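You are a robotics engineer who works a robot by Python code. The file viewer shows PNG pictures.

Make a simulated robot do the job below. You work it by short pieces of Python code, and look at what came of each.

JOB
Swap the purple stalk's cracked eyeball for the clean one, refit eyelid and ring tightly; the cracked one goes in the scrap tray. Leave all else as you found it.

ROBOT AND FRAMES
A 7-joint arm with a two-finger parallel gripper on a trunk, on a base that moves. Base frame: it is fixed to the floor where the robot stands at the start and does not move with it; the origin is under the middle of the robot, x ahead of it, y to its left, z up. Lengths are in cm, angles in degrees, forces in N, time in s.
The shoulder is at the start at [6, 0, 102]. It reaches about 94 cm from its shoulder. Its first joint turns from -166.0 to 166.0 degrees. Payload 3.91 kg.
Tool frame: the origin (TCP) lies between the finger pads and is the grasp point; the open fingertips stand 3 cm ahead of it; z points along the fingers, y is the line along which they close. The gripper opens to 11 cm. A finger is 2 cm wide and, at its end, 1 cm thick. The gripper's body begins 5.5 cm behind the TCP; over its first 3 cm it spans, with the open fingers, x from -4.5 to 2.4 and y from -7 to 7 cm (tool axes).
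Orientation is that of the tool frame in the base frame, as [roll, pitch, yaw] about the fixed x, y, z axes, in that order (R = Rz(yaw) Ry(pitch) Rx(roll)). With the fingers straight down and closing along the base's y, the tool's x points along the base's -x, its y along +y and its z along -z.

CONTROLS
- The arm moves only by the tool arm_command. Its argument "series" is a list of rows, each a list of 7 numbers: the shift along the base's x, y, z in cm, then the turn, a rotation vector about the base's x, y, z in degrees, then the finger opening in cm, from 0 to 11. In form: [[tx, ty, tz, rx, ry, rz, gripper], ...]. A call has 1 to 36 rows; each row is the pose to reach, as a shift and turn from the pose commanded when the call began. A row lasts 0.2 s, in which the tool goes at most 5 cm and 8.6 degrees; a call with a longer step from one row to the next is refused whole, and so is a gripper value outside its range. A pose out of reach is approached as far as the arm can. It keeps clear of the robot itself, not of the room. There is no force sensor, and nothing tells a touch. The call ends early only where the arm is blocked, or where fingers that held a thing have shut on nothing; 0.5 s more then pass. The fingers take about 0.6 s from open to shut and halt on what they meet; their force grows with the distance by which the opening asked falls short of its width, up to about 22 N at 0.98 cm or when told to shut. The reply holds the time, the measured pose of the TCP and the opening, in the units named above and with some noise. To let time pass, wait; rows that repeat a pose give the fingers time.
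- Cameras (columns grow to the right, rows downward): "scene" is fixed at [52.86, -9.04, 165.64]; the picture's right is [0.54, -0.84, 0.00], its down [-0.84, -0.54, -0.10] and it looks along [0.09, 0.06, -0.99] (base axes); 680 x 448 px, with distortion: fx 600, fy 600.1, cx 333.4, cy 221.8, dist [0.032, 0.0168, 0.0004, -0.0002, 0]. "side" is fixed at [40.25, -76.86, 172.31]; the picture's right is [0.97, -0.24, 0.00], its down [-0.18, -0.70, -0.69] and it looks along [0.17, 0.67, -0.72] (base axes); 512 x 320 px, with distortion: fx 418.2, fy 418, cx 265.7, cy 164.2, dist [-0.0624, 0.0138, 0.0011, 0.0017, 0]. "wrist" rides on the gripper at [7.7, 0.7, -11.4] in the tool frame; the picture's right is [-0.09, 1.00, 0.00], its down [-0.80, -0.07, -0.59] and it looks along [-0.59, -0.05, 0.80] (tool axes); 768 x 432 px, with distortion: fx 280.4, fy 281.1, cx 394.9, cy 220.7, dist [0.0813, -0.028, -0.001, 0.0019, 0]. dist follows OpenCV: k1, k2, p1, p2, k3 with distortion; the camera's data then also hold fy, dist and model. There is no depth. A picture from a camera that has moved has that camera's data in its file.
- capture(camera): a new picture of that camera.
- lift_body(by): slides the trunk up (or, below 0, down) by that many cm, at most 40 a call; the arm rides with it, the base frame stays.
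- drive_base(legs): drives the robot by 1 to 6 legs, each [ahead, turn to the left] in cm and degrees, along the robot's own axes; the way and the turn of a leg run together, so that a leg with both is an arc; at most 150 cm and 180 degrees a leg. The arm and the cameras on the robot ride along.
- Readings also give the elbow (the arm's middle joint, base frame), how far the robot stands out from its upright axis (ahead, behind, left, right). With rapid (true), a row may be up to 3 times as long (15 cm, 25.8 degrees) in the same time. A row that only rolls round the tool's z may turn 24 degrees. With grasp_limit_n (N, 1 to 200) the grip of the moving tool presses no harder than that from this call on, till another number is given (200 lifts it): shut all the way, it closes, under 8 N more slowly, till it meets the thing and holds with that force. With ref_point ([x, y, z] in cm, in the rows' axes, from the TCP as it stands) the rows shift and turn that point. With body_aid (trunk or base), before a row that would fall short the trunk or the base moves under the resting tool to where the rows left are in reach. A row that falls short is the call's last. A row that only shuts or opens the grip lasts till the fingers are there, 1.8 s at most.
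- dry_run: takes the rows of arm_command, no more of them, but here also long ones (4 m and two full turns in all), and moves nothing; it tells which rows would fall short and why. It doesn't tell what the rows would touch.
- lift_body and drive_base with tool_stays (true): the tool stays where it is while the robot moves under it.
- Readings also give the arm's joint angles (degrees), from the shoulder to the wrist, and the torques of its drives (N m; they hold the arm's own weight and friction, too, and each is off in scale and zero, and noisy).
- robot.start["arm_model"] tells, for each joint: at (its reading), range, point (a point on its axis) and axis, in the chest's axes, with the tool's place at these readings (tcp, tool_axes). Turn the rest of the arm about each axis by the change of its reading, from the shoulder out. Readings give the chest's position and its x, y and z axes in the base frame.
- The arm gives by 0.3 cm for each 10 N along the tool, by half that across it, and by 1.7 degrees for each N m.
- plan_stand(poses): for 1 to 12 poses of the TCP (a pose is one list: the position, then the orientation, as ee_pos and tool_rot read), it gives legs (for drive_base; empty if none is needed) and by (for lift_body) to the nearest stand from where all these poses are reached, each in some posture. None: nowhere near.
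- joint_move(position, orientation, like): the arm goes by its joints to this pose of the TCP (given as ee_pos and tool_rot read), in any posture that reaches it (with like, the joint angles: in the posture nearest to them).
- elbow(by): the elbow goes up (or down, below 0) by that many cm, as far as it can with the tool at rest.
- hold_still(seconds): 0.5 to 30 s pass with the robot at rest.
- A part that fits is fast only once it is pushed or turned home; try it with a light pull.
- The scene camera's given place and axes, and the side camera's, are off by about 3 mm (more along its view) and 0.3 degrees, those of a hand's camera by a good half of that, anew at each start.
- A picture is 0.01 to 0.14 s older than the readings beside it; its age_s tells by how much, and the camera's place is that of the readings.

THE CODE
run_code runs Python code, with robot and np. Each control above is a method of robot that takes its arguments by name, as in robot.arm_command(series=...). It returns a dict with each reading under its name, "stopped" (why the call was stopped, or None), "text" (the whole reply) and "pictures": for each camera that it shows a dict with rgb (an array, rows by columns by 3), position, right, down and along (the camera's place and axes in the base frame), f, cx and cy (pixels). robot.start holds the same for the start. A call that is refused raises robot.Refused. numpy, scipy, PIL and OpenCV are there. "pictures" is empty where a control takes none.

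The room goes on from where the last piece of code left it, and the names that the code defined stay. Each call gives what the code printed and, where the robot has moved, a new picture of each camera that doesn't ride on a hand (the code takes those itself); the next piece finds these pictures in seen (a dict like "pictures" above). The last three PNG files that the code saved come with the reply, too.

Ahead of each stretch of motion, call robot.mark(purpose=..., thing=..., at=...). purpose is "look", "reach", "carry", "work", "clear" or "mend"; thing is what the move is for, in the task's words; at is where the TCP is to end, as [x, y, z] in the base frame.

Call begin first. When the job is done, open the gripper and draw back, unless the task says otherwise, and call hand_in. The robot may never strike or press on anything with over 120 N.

Request:
begin()

```text
The code runs in /workdir/runs/start0.
time: 0.0
ee_pos: [38.79, -13.89, 109.52]
tool_rot: [-180.0, 0.0, 180.0]
finger_gap: 11.01
joint angles: [20.1, -2.9, -2.9, 115.7, -0.2, 67.2, -22.9]
joint torques: [-0.61, -8.04, -0.01, -7.89, -0.14, 0.08, 0.07]
elbow: [7.55, -1.07, 140.1]
trunk travel left (down, up): [-46.5, 14.5]
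robot x, y, heading: [-0.01, -0.35, -0.3]
stands out: [43.9, 25.0, 25.8, 25.8]
chest position: [-0.01, -0.03, 102.07]
chest axes: [[1.0, 0.0, 0.0], [0.0, 1.0, 0.0], [0.0, 0.0, 1.0]]
at 0 s; pictures: scene, side
```

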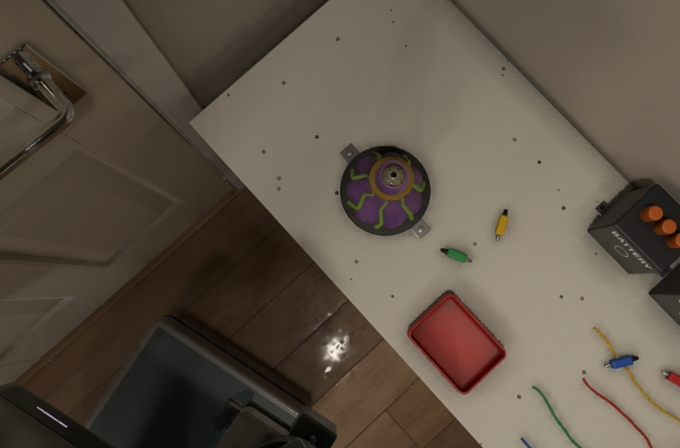

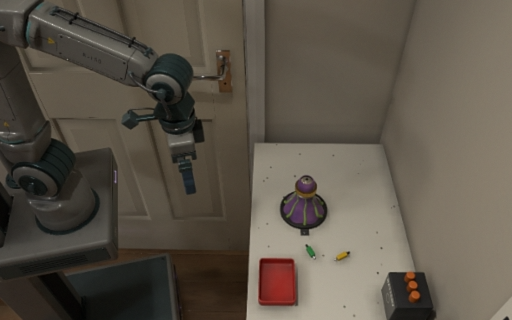

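```python
import cv2, numpy as np
from PIL import Image
print(robot.start.keys())
print(robot.start['arm_model'])
print(robot.start['text'])
P={}
for c in ['scene','side','wrist']:
    r=robot.capture(camera=c)
    P[c]=r['pictures'][c]
    print({k:v for k,v in P[c].items() if k!='rgb'})
def save(img,name,box=None,s=1):
    im=Image.fromarray(img)
    if box: im=im.crop(box)
    if s!=1: im=im.resize((int(im.width*s),int(im.height*s)),Image.LANCZOS)
    im.save(name)
save(P['scene']['rgb'],'a.png',(320,125,460,255),7)
save(P['side']['rgb'],'b.png',(260,160,360,250),9)
save(P['wrist']['rgb'],'c.png',None,2)
```

```text
dict_keys(['stopped', 'text', 'time', 'ee_pos', 'tool_rot', 'finger_gap', 'joint angles', 'joint torques', 'elbow', 'trunk travel left (down, up)', 'robot x, y, heading', 'stands out', 'chest position', 'chest axes', 'pictures', 'arm_model'])
{'at': [20.09, -2.9, -2.86, 115.65, -0.16, 67.25, -22.88], 'range': [[-164.0, 164.0], [-84.0, 118.0], [-147.0, 147.0], [2.0, 147.0], [-164.0, 164.0], [-115.0, 115.0], [-172.0, 172.0]], 'point': [[6.0, 0.0, -15.99], [6.0, 0.0, 0.01], [5.46, 0.19, 11.39], [7.67, -0.82, 38.15], [18.52, -5.41, 37.3], [38.75, -13.94, 28.1], [38.75, -13.95, 21.1]], 'axis': [[0.0, 0.0, -1.0], [0.3434, 0.9392, 0.0], [-0.0476, 0.0174, 0.9987], [0.3898, 0.9209, 0.0026], [0.8496, -0.3586, -0.3867], [0.3888, 0.9213, 0.0], [0.0, 0.0, -1.0]], 'slides': [False, False, False, False, False, False, False], 'tcp': [38.75, -13.95, 7.6], 'tool_axes': [[-1.0, 0.0001, 0.0], [0.0001, 1.0, 0.0], [0.0, 0.0, -1.0]]}
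time: 0.0
ee_pos: [38.79, -13.89, 109.52]
tool_rot: [-180.0, 0.0, 180.0]
finger_gap: 11.01
joint angles: [20.1, -2.9, -2.9, 115.7, -0.2, 67.2, -22.9]
joint torques: [-0.61, -8.04, -0.01, -7.89, -0.14, 0.08, 0.07]
elbow: [7.55, -1.07, 140.1]
trunk travel left (down, up): [-46.5, 14.5]
robot x, y, heading: [-0.01, -0.35, -0.3]
stands out: [43.9, 25.0, 25.8, 25.8]
chest position: [-0.01, -0.03, 102.07]
chest axes: [[1.0, 0.0, 0.0], [0.0, 1.0, 0.0], [0.0, 0.0, 1.0]]
{'position': array([ 52.86,  -9.04, 165.64]), 'right': array([ 0.5401, -0.8416,  0.    ]), 'down': array([-0.8372, -0.5372, -0.1027]), 'along': array([ 0.0864,  0.0555, -0.9947]), 'f': 600.0, 'cx': 333.4, 'cy': 221.8, 'fy': 600.1, 'dist': array([ 0.032 ,  0.0168,  0.0004, -0.0002,  0.    ]), 'model': 'radial', 'age_s': 0.097}
{'position': array([ 40.25, -76.86, 172.31]), 'right': array([ 0.9697, -0.2442,  0.    ]), 'down': array([-0.1758, -0.6981, -0.6941]), 'along': array([ 0.1695,  0.6731, -0.7198]), 'f': 418.2, 'cx': 265.7, 'cy': 164.2, 'fy': 418.0, 'dist': array([-0.0624,  0.0138,  0.0011,  0.0017,  0.    ]), 'model': 'radial', 'age_s': 0.069}
{'position': array([ 31.09, -13.22, 121.13]), 'right': array([8.87e-02, 9.96e-01, 1.00e-04]), 'down': array([ 0.8011, -0.0714,  0.5942]), 'along': array([ 0.5919, -0.0527, -0.8043]), 'f': 280.4, 'cx': 394.9, 'cy': 220.7, 'fy': 281.1, 'dist': array([ 0.0813, -0.028 , -0.001 ,  0.0019,  0.    ]), 'model': 'radial', 'age_s': 0.038}
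at 0 s; pictures: a.png, b.png, c.png
```

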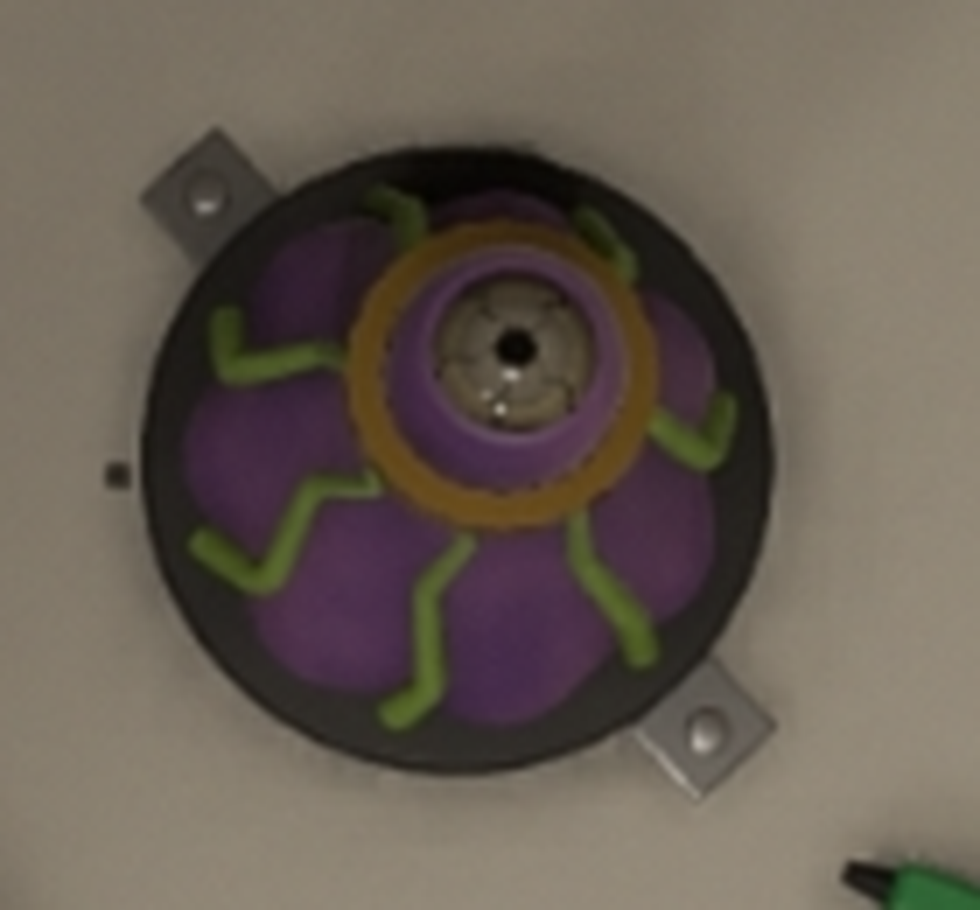

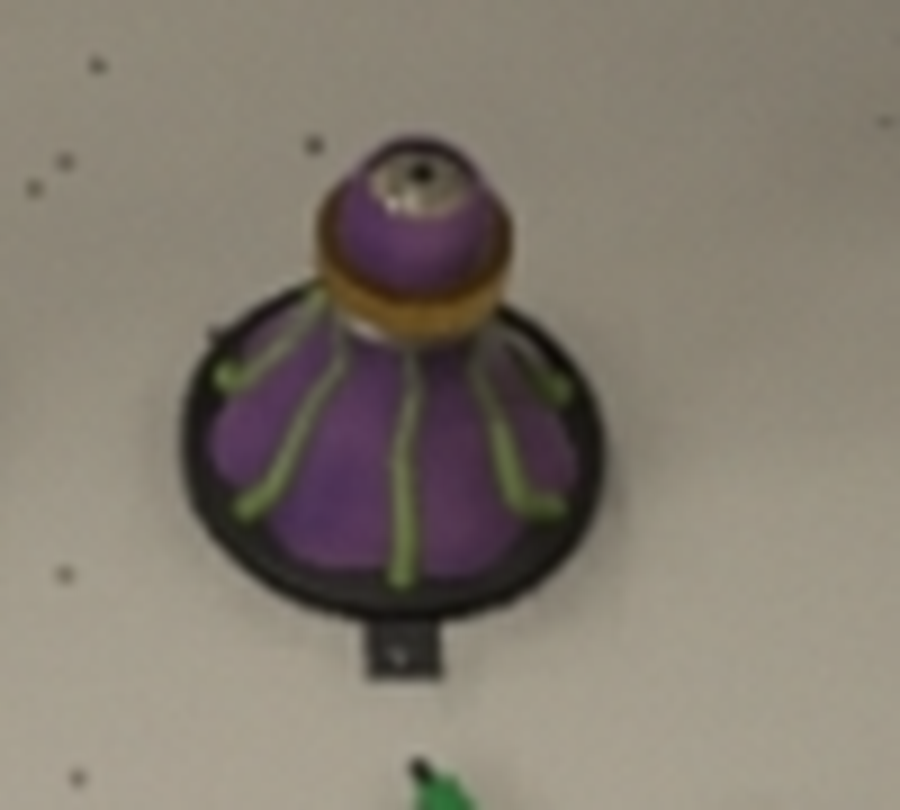

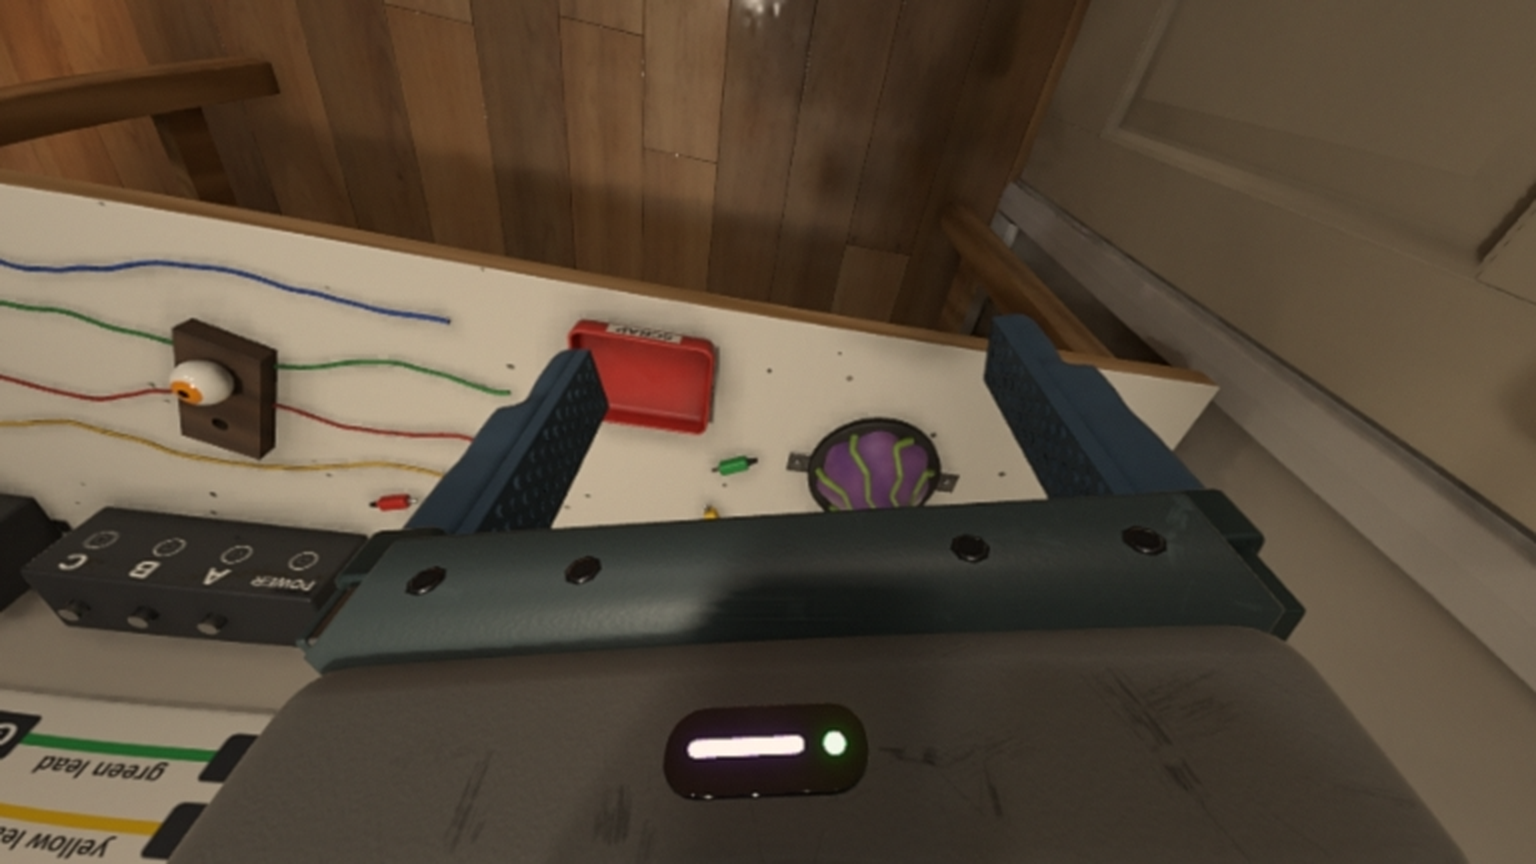

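```python
from scipy.spatial.transform import Rotation as Rot
from scipy.optimize import least_squares
def KD(c): return np.array([[c['f'],0,c['cx']],[0,c.get('fy',c['f']),c['cy']],[0,0,1.]]), np.array(c.get('dist',np.zeros(5)),float)
def axes(c):
    M=np.array([c['right'],c['down'],c['along']],float)
    U,S,Vt=np.linalg.svd(M); return U@Vt
def ray(c,uv):
    K,D=KD(c)
    p=cv2.undistortPointsIter(np.array([[uv]],float),K,D,None,None,(cv2.TERM_CRITERIA_COUNT|cv2.TERM_CRITERIA_EPS,100,1e-9))[0,0]
    d=np.array([p[0],p[1],1.])@axes(c)
    return np.array(c['position'],float), d/np.linalg.norm(d)
def proj(c,X):
    K,D=KD(c)
    X=np.atleast_2d(np.array(X,float))
    Xc=(X-np.array(c['position']))@axes(c).T
    uv,_=cv2.projectPoints(Xc,np.zeros(3),np.zeros(3),K,D)
    return uv[:,0,:]
def tri(obs):
    A=np.zeros((3,3));b=np.zeros(3);rs=[]
    for c,uv in obs:
        o,d=ray(c,uv); M=np.eye(3)-np.outer(d,d); A+=M; b+=M@o; rs.append((o,M))
    X=np.linalg.solve(A,b)
    return X.round(2),[round(float(np.linalg.norm(M@(X-o))),2) for o,M in rs]
def onz(c,uv,z):
    o,d=ray(c,uv); return (o+d*(z-o[2])/d[2]).round(2)
def un(uv,box,s): return (box[0]+(uv[0]+.5)/s-.5, box[1]+(uv[1]+.5)/s-.5)
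S,D_,W=P['scene'],P['side'],P['wrist']
P0=dict(P)
us=lambda uv:un(uv,(320,125),7); ud=lambda uv:un(uv,(260,160),9); uw=lambda uv:un(uv,(0,0),2)
print('pupil',tri([(S,us((515,347))),(D_,ud((421,174)))]))
print('screw',tri([(S,us((706,732))),(D_,ud((402,655))),(W,uw((797,461)))]))
print('screw2',tri([(S,us((207,195))),(W,uw((949,482)))]))
print('dot',tri([(S,us((117,475))),(D_,ud((215,333))),(W,uw((934,435)))]))
print('corner',tri([(S,(190,122)),(D_,(254.5,143)),(W,uw((1218,386)))]))
print('dot',tri([(S,(317,137)),(D_,ud((314,145))),(W,uw((1002,474)))]))
save(S['rgb'],'a.png',None,2)
save(D_['rgb'],'b.png',None,3)
save(np.ascontiguousarray(W['rgb'][130:280,40:200][::-1,::-1]),'c.png',None,6)
```

```text
pupil (array([68.66, -7.94, 90.22]), [0.0, 0.0])
screw (array([ 66.54, -15.54,  76.72]), [0.12, 0.23, 0.29])
screw2 (array([70.78, -0.25, 76.25]), [0.1, 0.1])
dot (array([64.44, -2.02, 76.81]), [0.1, 0.26, 0.29])
corner (array([61.47, 22.49, 76.65]), [0.21, 0.38, 0.36])
dot (array([69.96,  5.04, 76.88]), [0.14, 0.32, 0.31])
at 0 s; pictures: a.png, b.png, c.png
```

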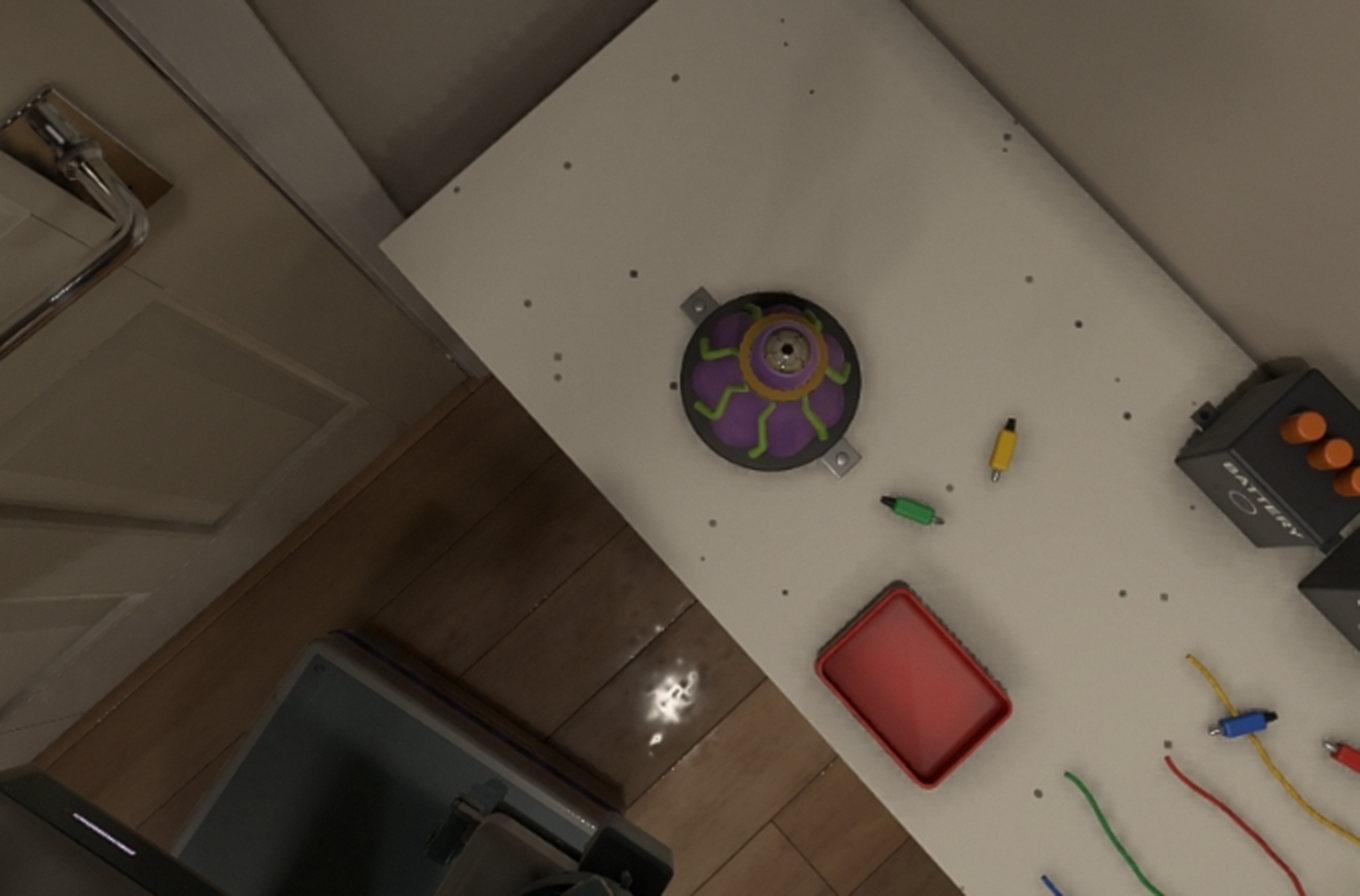

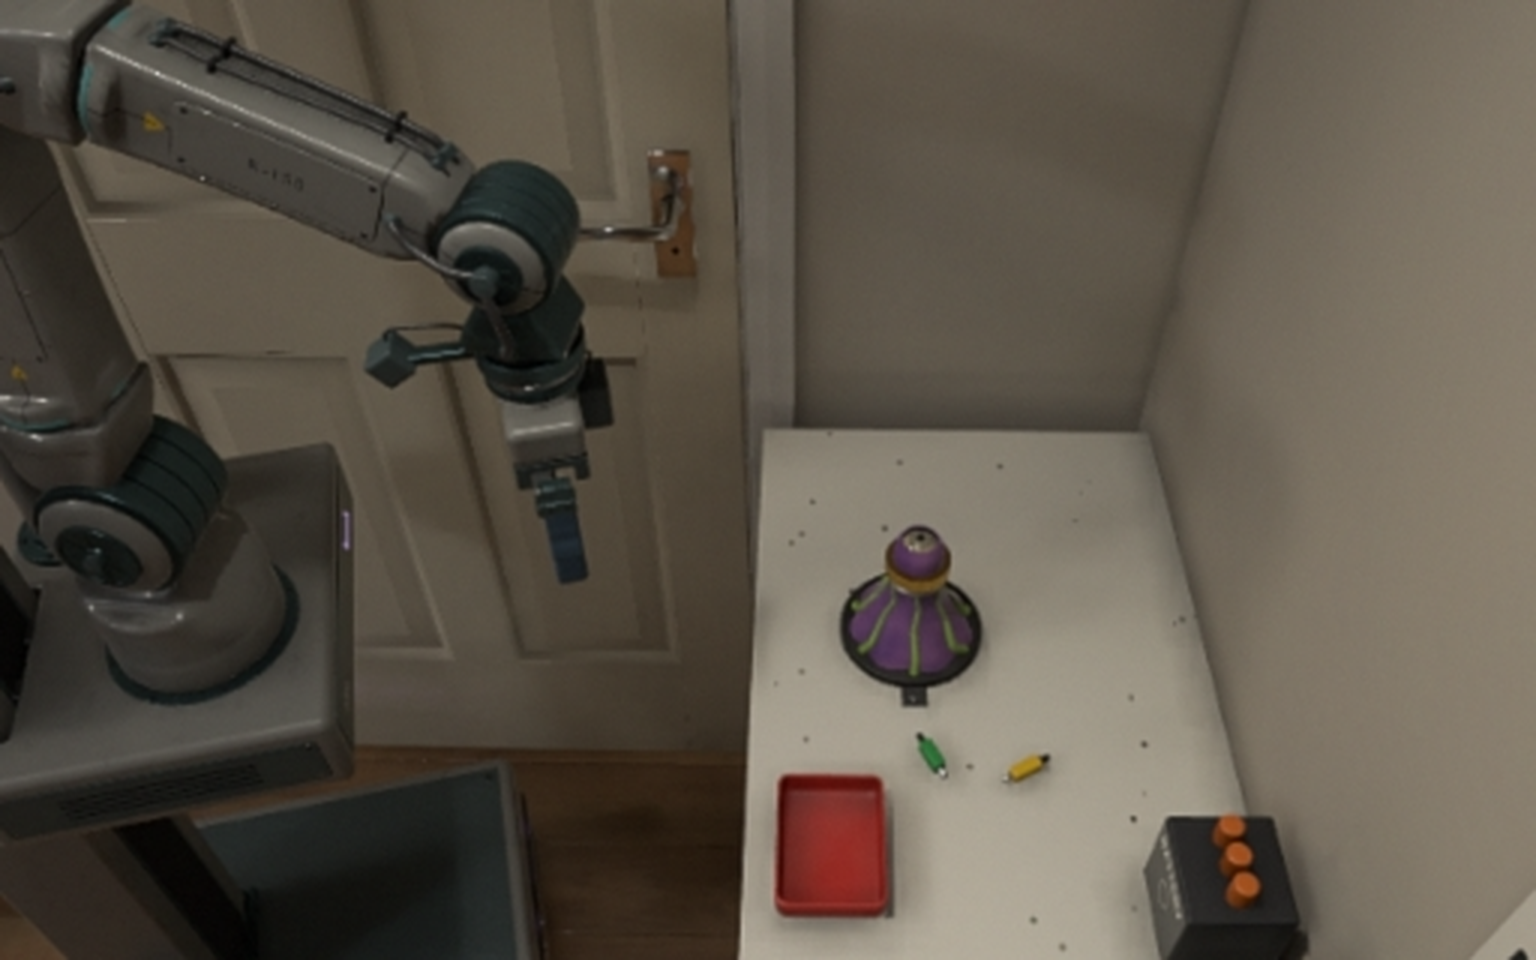

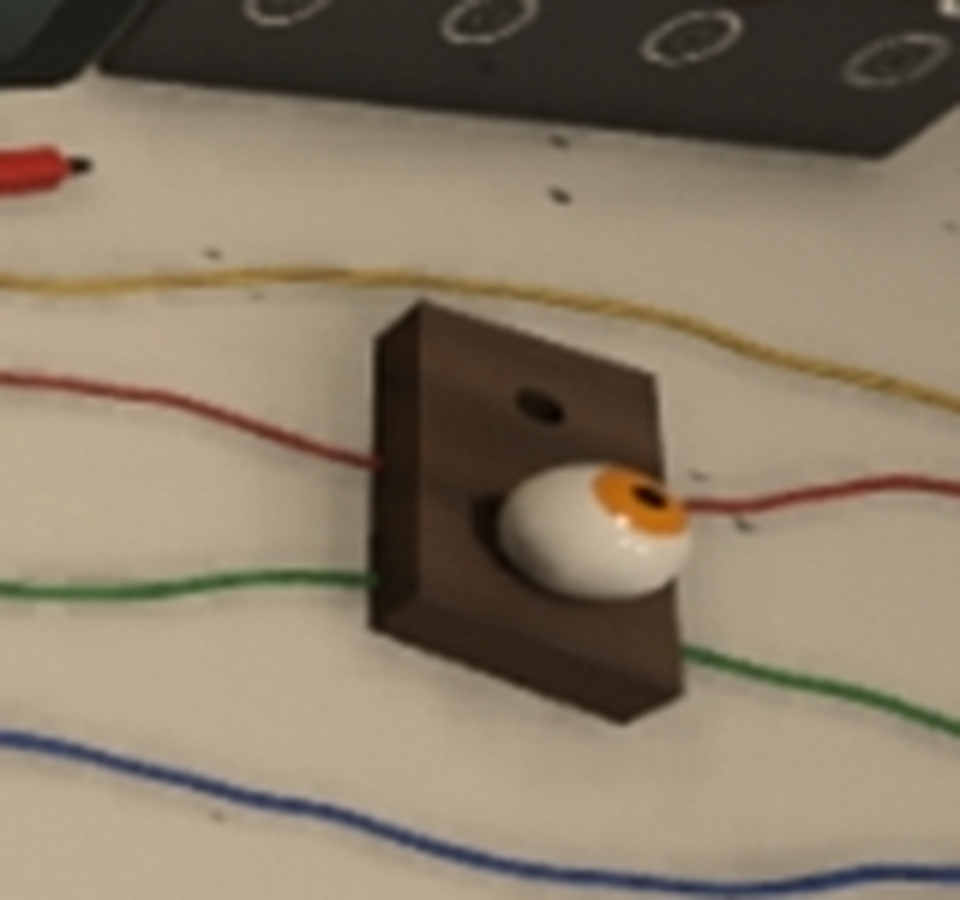

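```python
def cap(c,n=6):
    acc=[];pp=[]
    for i in range(n):
        r=robot.capture(camera=c); p=r['pictures'][c]; acc.append(p['rgb'].astype(float)); pp.append(p)
    q=dict(p); q['rgbf']=np.mean(acc,0); q['rgb']=np.clip(q['rgbf']+.5,0,255).astype(np.uint8)
    for k in ['position','right','down','along']: q[k]=np.mean([p[k] for p in pp],0)
    q['read']={k:v for k,v in r.items() if k not in('pictures','text')}
    return q
def view(c,name,box=None,s=1,gain=1.0,gamma=1.0,draw=None):
    a=c.get('rgbf',c['rgb'].astype(float))
    if box is None: box=(0,0,a.shape[1],a.shape[0])
    a=a[box[1]:box[3],box[0]:box[2]].astype(np.float32)
    a=cv2.resize(a,None,fx=s,fy=s,interpolation=cv2.INTER_CUBIC)
    a=np.clip(255*(np.clip(a*gain,0,255)/255)**gamma,0,255).astype(np.uint8).copy()
    for X,col in (draw or []):
        uv=proj(c,X); uv=(uv-np.array(box[:2])+.5)*s-.5
        for p in uv:
            if np.all(np.abs(p)<1e5): cv2.circle(a,(int(round(p[0])),int(round(p[1]))),1,col,-1)
    Image.fromarray(a).save(name); return a
def circ(x,y,z,r,n=72):
    t=np.linspace(0,2*np.pi,n,endpoint=False); return np.c_[x+r*np.cos(t),y+r*np.sin(t),np.full(n,z)]
S0,D0,W0=cap('scene',10),cap('side',10),cap('wrist',6)
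print(S0['read'])
ax=(68.66,-7.94)
dr=[(circ(*ax,87.3,2.92),(0,255,255)),(circ(*ax,85.7,2.92),(255,0,0)),(circ(*ax,77.0,6.7),(0,255,0))]
view(S0,'a.png',(330,135,445,245),8,1.4,0.8,dr)
view(D0,'b.png',(275,168,335,240),13,1.4,0.8,dr)
view(D0,'c.png',(285,170,327,210),22,1.4,0.8)
for z in [76.5,78.5,80.5,82.5]: print(z,onz(W0,uw((202,382)),z),onz(W0,uw((183,394)),z))
print(robot.plan_stand(poses=[[68.7,-7.9,88,180,0,180],[68.7,-7.9,100,180,0,180],[55,-66,81,180,0,130],[55,-66,92,180,0,130]]))
```

```text
{'stopped': None, 'taken': ''}
76.5 [ 52.92 -67.06  76.5 ] [ 53.94 -69.54  76.5 ]
78.5 [ 51.94 -64.65  78.5 ] [ 52.92 -67.01  78.5 ]
80.5 [ 50.96 -62.24  80.5 ] [ 51.89 -64.49  80.5 ]
82.5 [ 49.98 -59.82  82.5 ] [ 50.87 -61.96  82.5 ]
{'stopped': None, 'text': 'legs: [[0.0, -33.7], [27.04, 0.0], [0.0, 33.7]]\nby: 0.0', 'legs': [[0.0, -33.7], [27.04, 0.0], [0.0, 33.7]], 'by': 0.0, 'pictures': {}}
at 0 s; pictures: scene, side, a.png, b.png, c.png
```

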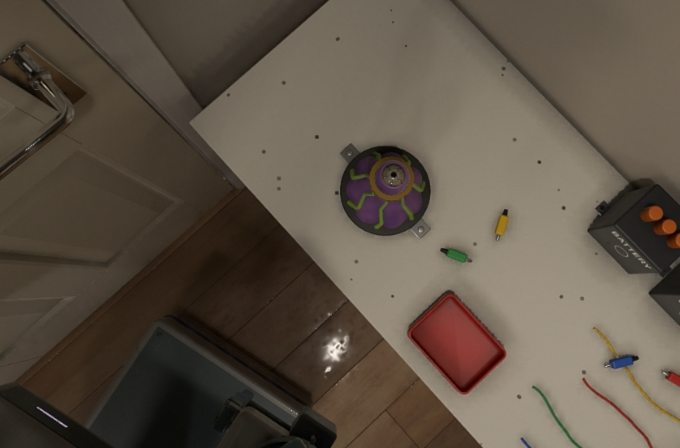

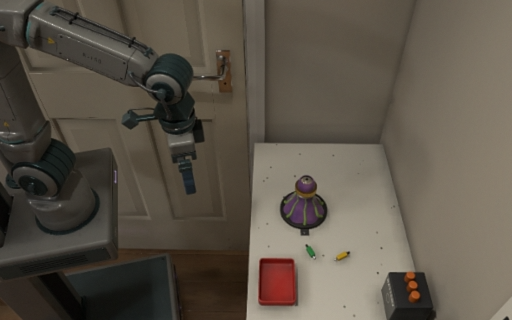

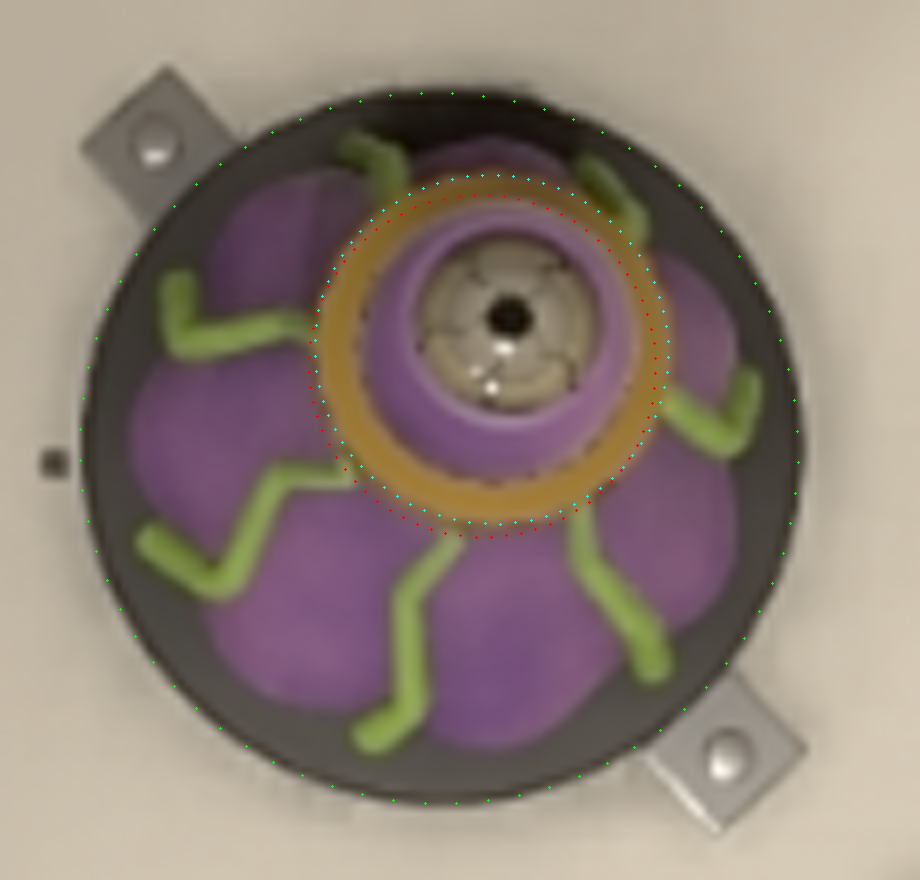

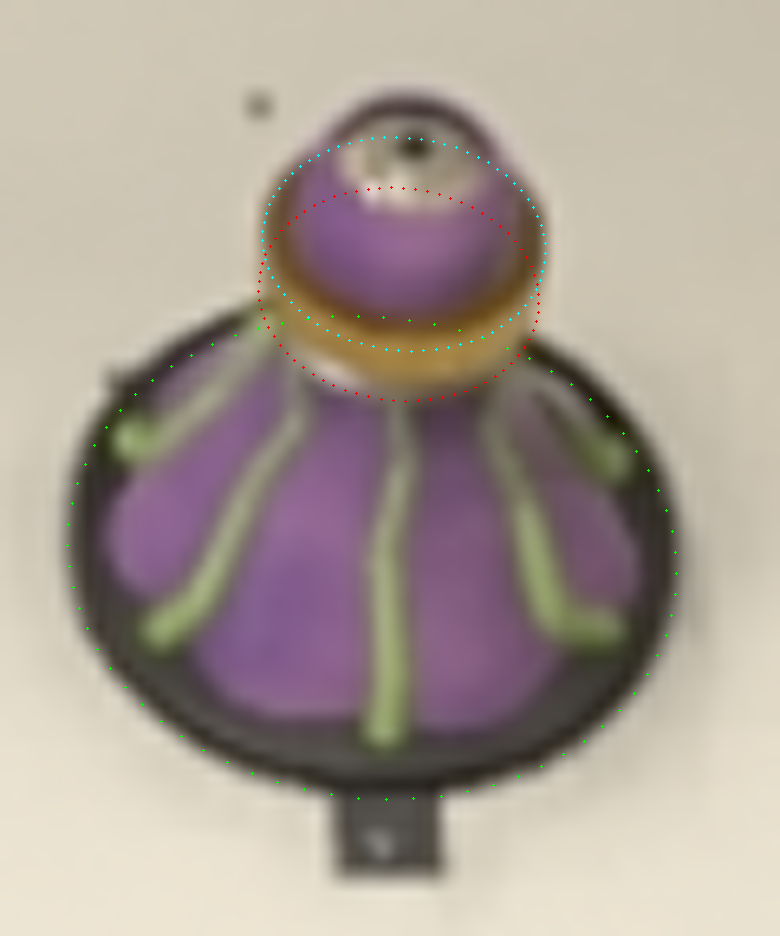

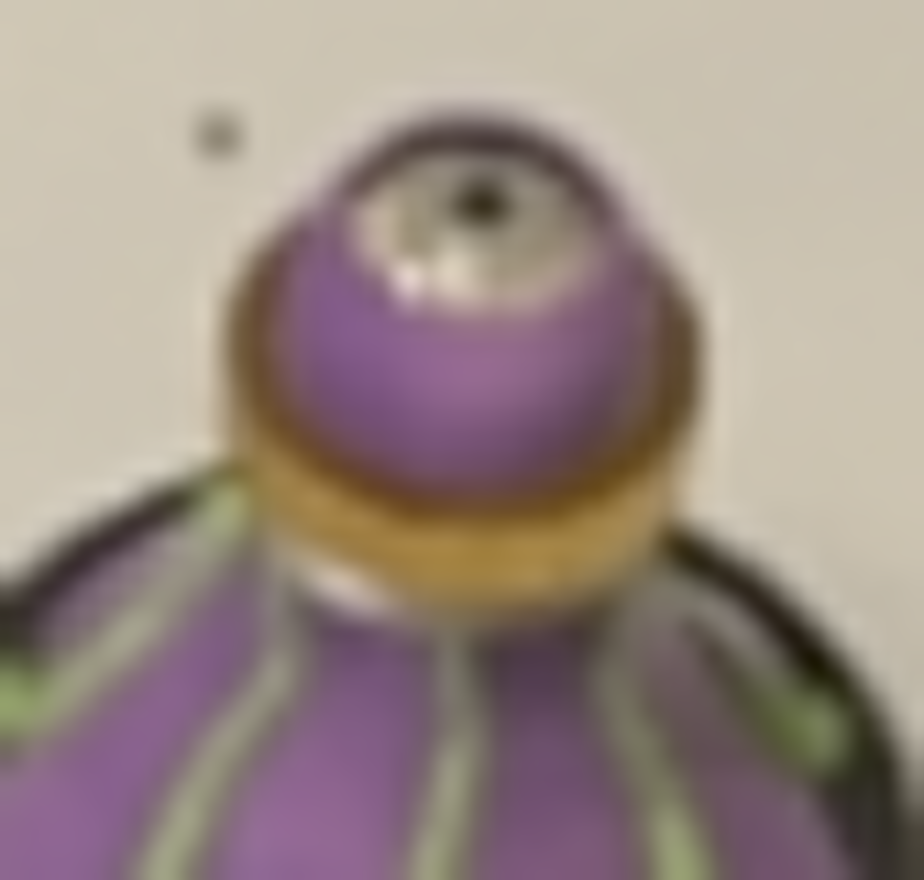

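```python
print('door foot',onz(S0,(240,190),0),onz(S0,(20,378),0))
print('table edge',onz(S0,(190,122),76.5),onz(S0,(482,447),76.5))
LOG=[]
def show(r):
    print({k:r.get(k) for k in ['stopped','time','ee_pos','tool_rot','finger_gap','joint angles','joint torques']})
W0['ee']=(np.array(robot.start['ee_pos']),np.array(robot.start['tool_rot']))
robot.mark(purpose='reach',thing='ring on the purple stalk',at=[68.7,-7.9,89.0])
r=robot.drive_base(legs=[[18,-15]])
print(r['text'])
last=r
W1=cap('wrist');S1=cap('scene');D1=cap('side')
view(W1,'a.png',None,2,1.1)
```

```text
door foot [60.69 26.93  0.  ] [-13.18  47.97   0.  ]
table edge [61.67 22.43 76.5 ] [ 44.87 -39.38  76.5 ]
time: 1.8
ee_pos: [51.67, -25.64, 109.48]
tool_rot: [-180.0, 0.0, 165.1]
finger_gap: 11.01
joint angles: [20.1, -2.9, -2.8, 115.6, -0.2, 67.3, -22.8]
joint torques: [-0.69, -8.05, -0.07, -7.71, -0.19, 0.11, 0.11]
elbow: [25.01, -5.41, 140.12]
trunk travel left (down, up): [-46.5, 14.5]
robot x, y, heading: [17.84, -1.93, -14.8]
stands out: [44.0, 25.9, 25.8, 25.8]
chest position: [17.75, -2.41, 101.89]
chest axes: [[0.9663, -0.2573, -0.0002], [0.2573, 0.9663, 0.0], [0.0002, -0.0001, 1.0]]
at 2 s; pictures: scene, side, a.png
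```

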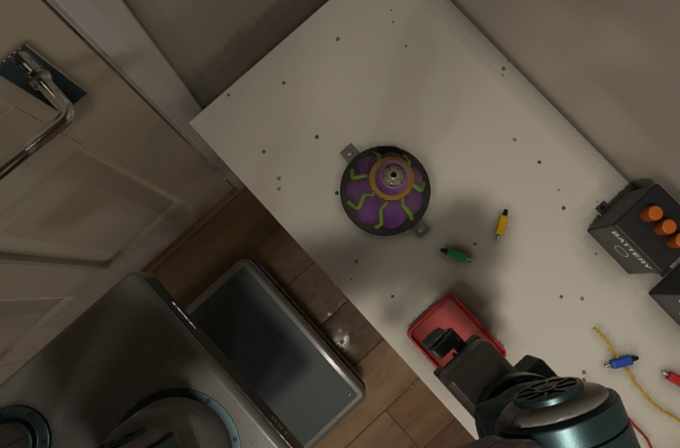

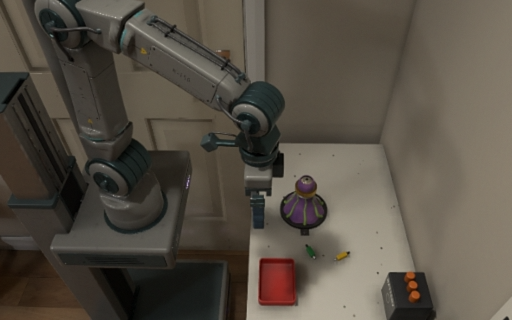

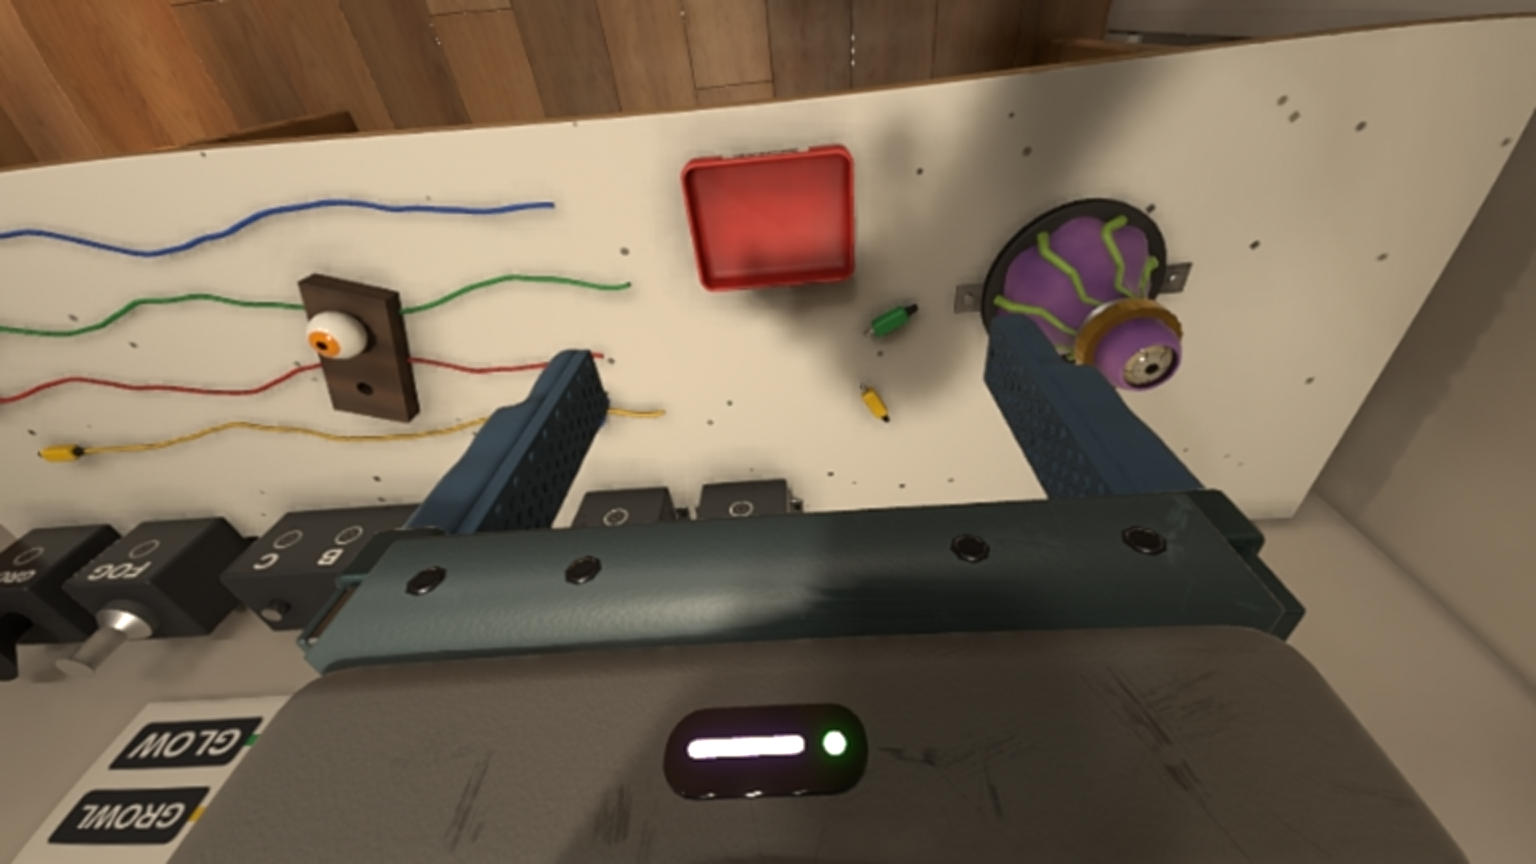

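```python
for i in range(4):
    r=robot.capture(camera='wrist'); p=r['pictures']['wrist']; print(p['position'],p['right'],p['along'])
print(r['text'])
def Rm(rot): return Rot.from_euler('xyz',rot,degrees=True).as_matrix()
for Wc,pos,rot in [(W0,robot.start['ee_pos'],robot.start['tool_rot']),(W1,last['ee_pos'],last['tool_rot'])]:
    R=Rm(rot); print(R.T@(Wc['position']-np.array(pos)), (axes(Wc)@R).round(4))
print('clean pupil',tri([(W0,uw((183,393))),(W1,uw((322,345)))]))
print('hole',tri([(W0,uw((220,424))),(W1,uw((365,388)))]))
print('old pupil',tri([(S0,us((515,347))),(D0,ud((421,174))),(W1,uw((1151,369)))]))
print('dot',tri([(W0,uw((934,435))),(W1,uw((1151,208)))]))
print('dot',tri([(W0,uw((510,366))),(W1,uw((625,251)))]))
view(W1,'a.png',(490,95,610,205),8,1.4,0.8)
view(W1,'b.png',(135,125,225,220),9,1.4,0.8)
```

```text
[ 44.55 -23.15 121.12] [ 0.3409  0.9401 -0.0012] [ 0.5597 -0.2041 -0.8032]
[ 44.55 -23.15 121.12] [ 0.3409  0.9401 -0.0012] [ 0.5597 -0.2041 -0.8032]
[ 44.55 -23.15 121.12] [ 0.3409  0.9401 -0.0012] [ 0.5597 -0.2041 -0.8032]
[ 44.55 -23.15 121.12] [ 0.3409  0.9401 -0.0012] [ 0.5597 -0.2041 -0.8032]
taken
[  7.7    0.67 -11.61] [[-8.870e-02  9.961e-01 -1.000e-04]
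 [-8.011e-01 -7.140e-02 -5.942e-01]
 [-5.919e-01 -5.270e-02  8.043e-01]]
[  7.52085834   0.57549095 -11.64      ] [[-0.0877  0.9961  0.0013]
 [-0.8001 -0.0697 -0.5958]
 [-0.5934 -0.0533  0.8032]]
clean pupil (array([ 51.8 , -64.42,  80.51]), [0.01, 0.01])
hole (array([ 56.81, -67.62,  77.26]), [0.02, 0.02])
old pupil (array([68.68, -8.05, 90.  ]), [0.12, 0.23, 0.33])
dot (array([65.01, -1.91, 75.6 ]), [0.01, 0.01])
dot (array([ 54.02, -40.81,  75.37]), [0.03, 0.03])
at 2 s; pictures: a.png, b.png
```

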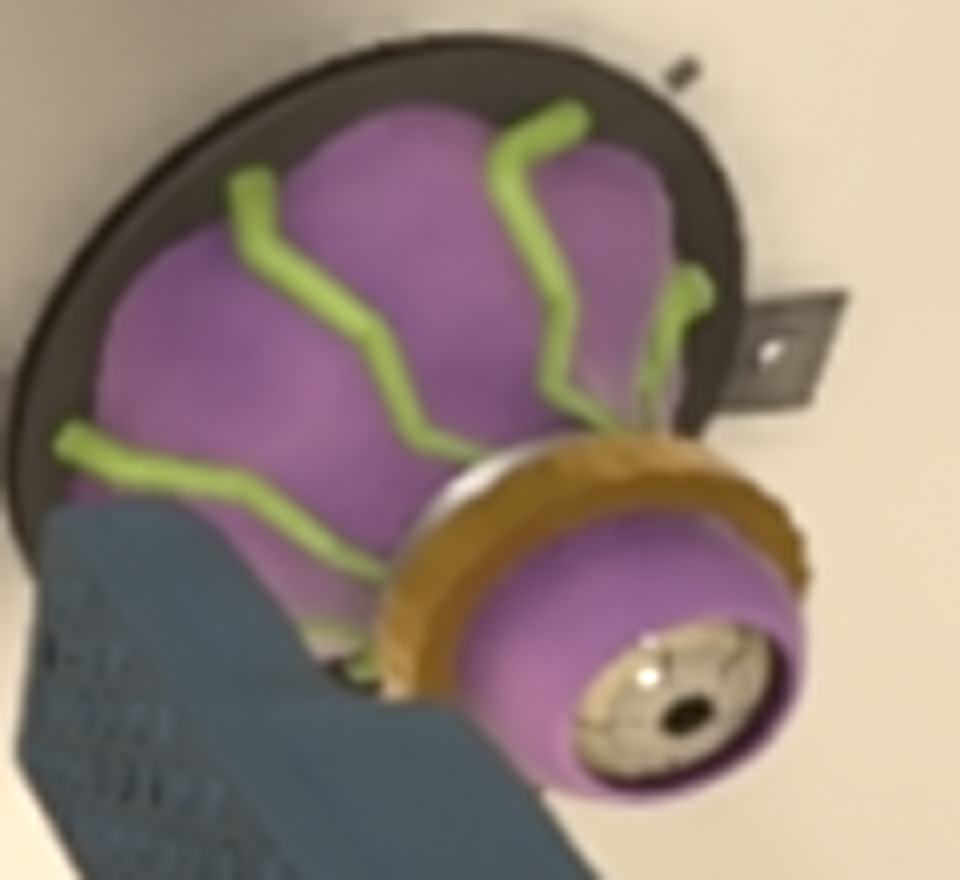

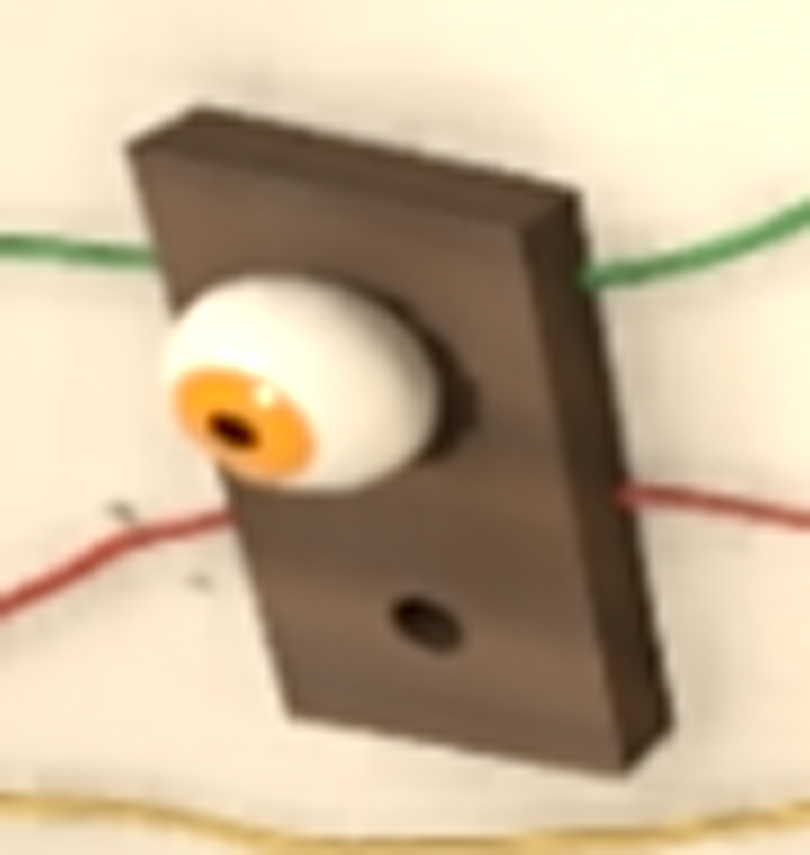

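```python
cmd=np.array([51.67,-25.64,109.5,165.1,11.0])  # x,y,z,yaw,grip (tracked)
W0['cmd']=np.array([38.77,-13.92,109.55,180,11.]); W1['cmd']=cmd.copy()
def send(poses,**kw):
    global cmd,last
    poses=np.array(poses,float)
    assert len(poses)<=36,len(poses)
    rows=[]
    for p in poses:
        dy=(p[3]-cmd[3]+180)%360-180
        rows.append([float(v) for v in [*(p[:3]-cmd[:3]),0,0,dy,np.clip(p[4],0,11)]])
    r=robot.arm_command(series=rows,**kw)
    cmd=poses[-1].copy(); last=r
    LOG.append((cmd.copy(),r))
    print('rows',len(rows),'cmd',cmd.round(2),'err',(np.array(r['ee_pos'])-cmd[:3]).round(2)); show(r)
    if r['stopped']: print(r['text'])
    return r
def path(wps,v=4.0,w=8.0,rad=3.0,ease=2.0,vend=None):
    # smooth path through waypoints (x,y,z,yaw,grip); corners rounded by rad cm
    pts=[cmd.copy()]+[np.array(p,float) for p in wps]
    dense=[pts[0]]
    def line(a,b):
        for t in np.linspace(0,1,60)[1:]: dense.append(a+(b-a)*t)
    cur=pts[0]
    for i in range(1,len(pts)-1):
        a,b,c=pts[i-1],pts[i],pts[i+1]
        rr=rad[i-1] if hasattr(rad,'__len__') else rad
        la=np.linalg.norm((a-b)[:3]);lc=np.linalg.norm((c-b)[:3])
        p=b+(a-b)*min(.5,rr/max(la,1e-6)); q=b+(c-b)*min(.5,rr/max(lc,1e-6))
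        line(cur,p)
        for t in np.linspace(0,1,30)[1:]: dense.append((1-t)**2*p+2*t*(1-t)*b+t*t*q)
        cur=q
    line(cur,pts[-1])
    dense=np.array(dense); d=np.diff(dense,axis=0)
    ds=np.maximum(np.maximum(np.linalg.norm(d[:,:3],axis=1)/v,np.abs(d[:,3])/w),1e-9)
    s=np.r_[0,np.cumsum(ds)]; L=s[-1]
    e0=ease; e1=vend if vend else ease
    n=int(np.ceil(L+(e0+e1)/2)); n=max(n,2)
    t=np.linspace(0,n,n*50+1); vel=np.minimum(1,np.minimum(t/e0,(n-t)/e1))
    S_=np.r_[0,np.cumsum((vel[1:]+vel[:-1])/2)]; S_=S_/S_[-1]*L
    ss=S_[50::50]
    return np.array([np.interp(ss,s,dense[:,k]) for k in range(5)]).T
def wcap(n=6):
    c=cap('wrist',n); c['cmd']=cmd.copy(); c['ee']=(np.array(last['ee_pos']),np.array(last['tool_rot'])); return c
W1['ee']=(np.array(last['ee_pos']),np.array(last['tool_rot']))
pp=path([[68.7,-7.95,101,25,9.0],[68.7,-7.95,96.0,15,8.5]],rad=4)
print(np.abs(np.diff(np.vstack([cmd,pp]),axis=0)).max(0),len(pp))
rows=[[*(p[:3]-cmd[:3]),0,0,p[3]-cmd[3],p[4]] for p in pp]
d=robot.dry_run(series=[[float(x) for x in r_] for r_ in rows]); print(d['text'])
```

```text
[0.96029265 0.99750892 2.52721323 7.9        0.26085422] 21
every row is in reach
at 2 s; pictures: scene, side
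```

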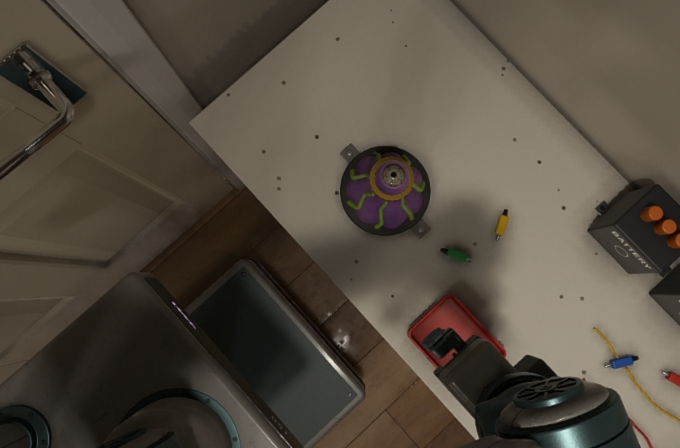

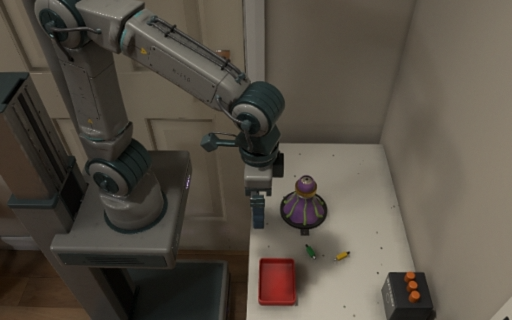

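```python
robot.mark(purpose='reach',thing='ring on the purple stalk',at=[68.7,-7.95,89.0])
send(pp)
W2=wcap();S2=cap('scene');D2=cap('side')
ax=(68.68,-7.95)
dr=[(circ(*ax,87.4,2.95),(0,255,255)),(circ(*ax,85.9,2.95),(255,0,0)),(circ(*ax,77.0,6.7),(0,255,0))]
view(W2,'a.png',None,2,1.1)
view(W2,'b.png',(300,40,480,220),5,1.3,0.8,dr)
```

```text
rows 21 cmd [68.7  -7.95 96.   15.    8.5 ] err [ 0.06 -0.08 -0.03]
{'stopped': None, 'time': 6.4, 'ee_pos': [68.76, -8.03, 95.97], 'tool_rot': [-179.8, 0.1, 15.0], 'finger_gap': 8.61, 'joint angles': [-8.2, 19.8, 1.6, 111.0, -0.6, 49.5, 160.2], 'joint torques': [-0.29, -15.33, -0.05, -7.02, -0.14, 0.0, 0.05]}
at 6 s; pictures: scene, side, a.png, b.png
```

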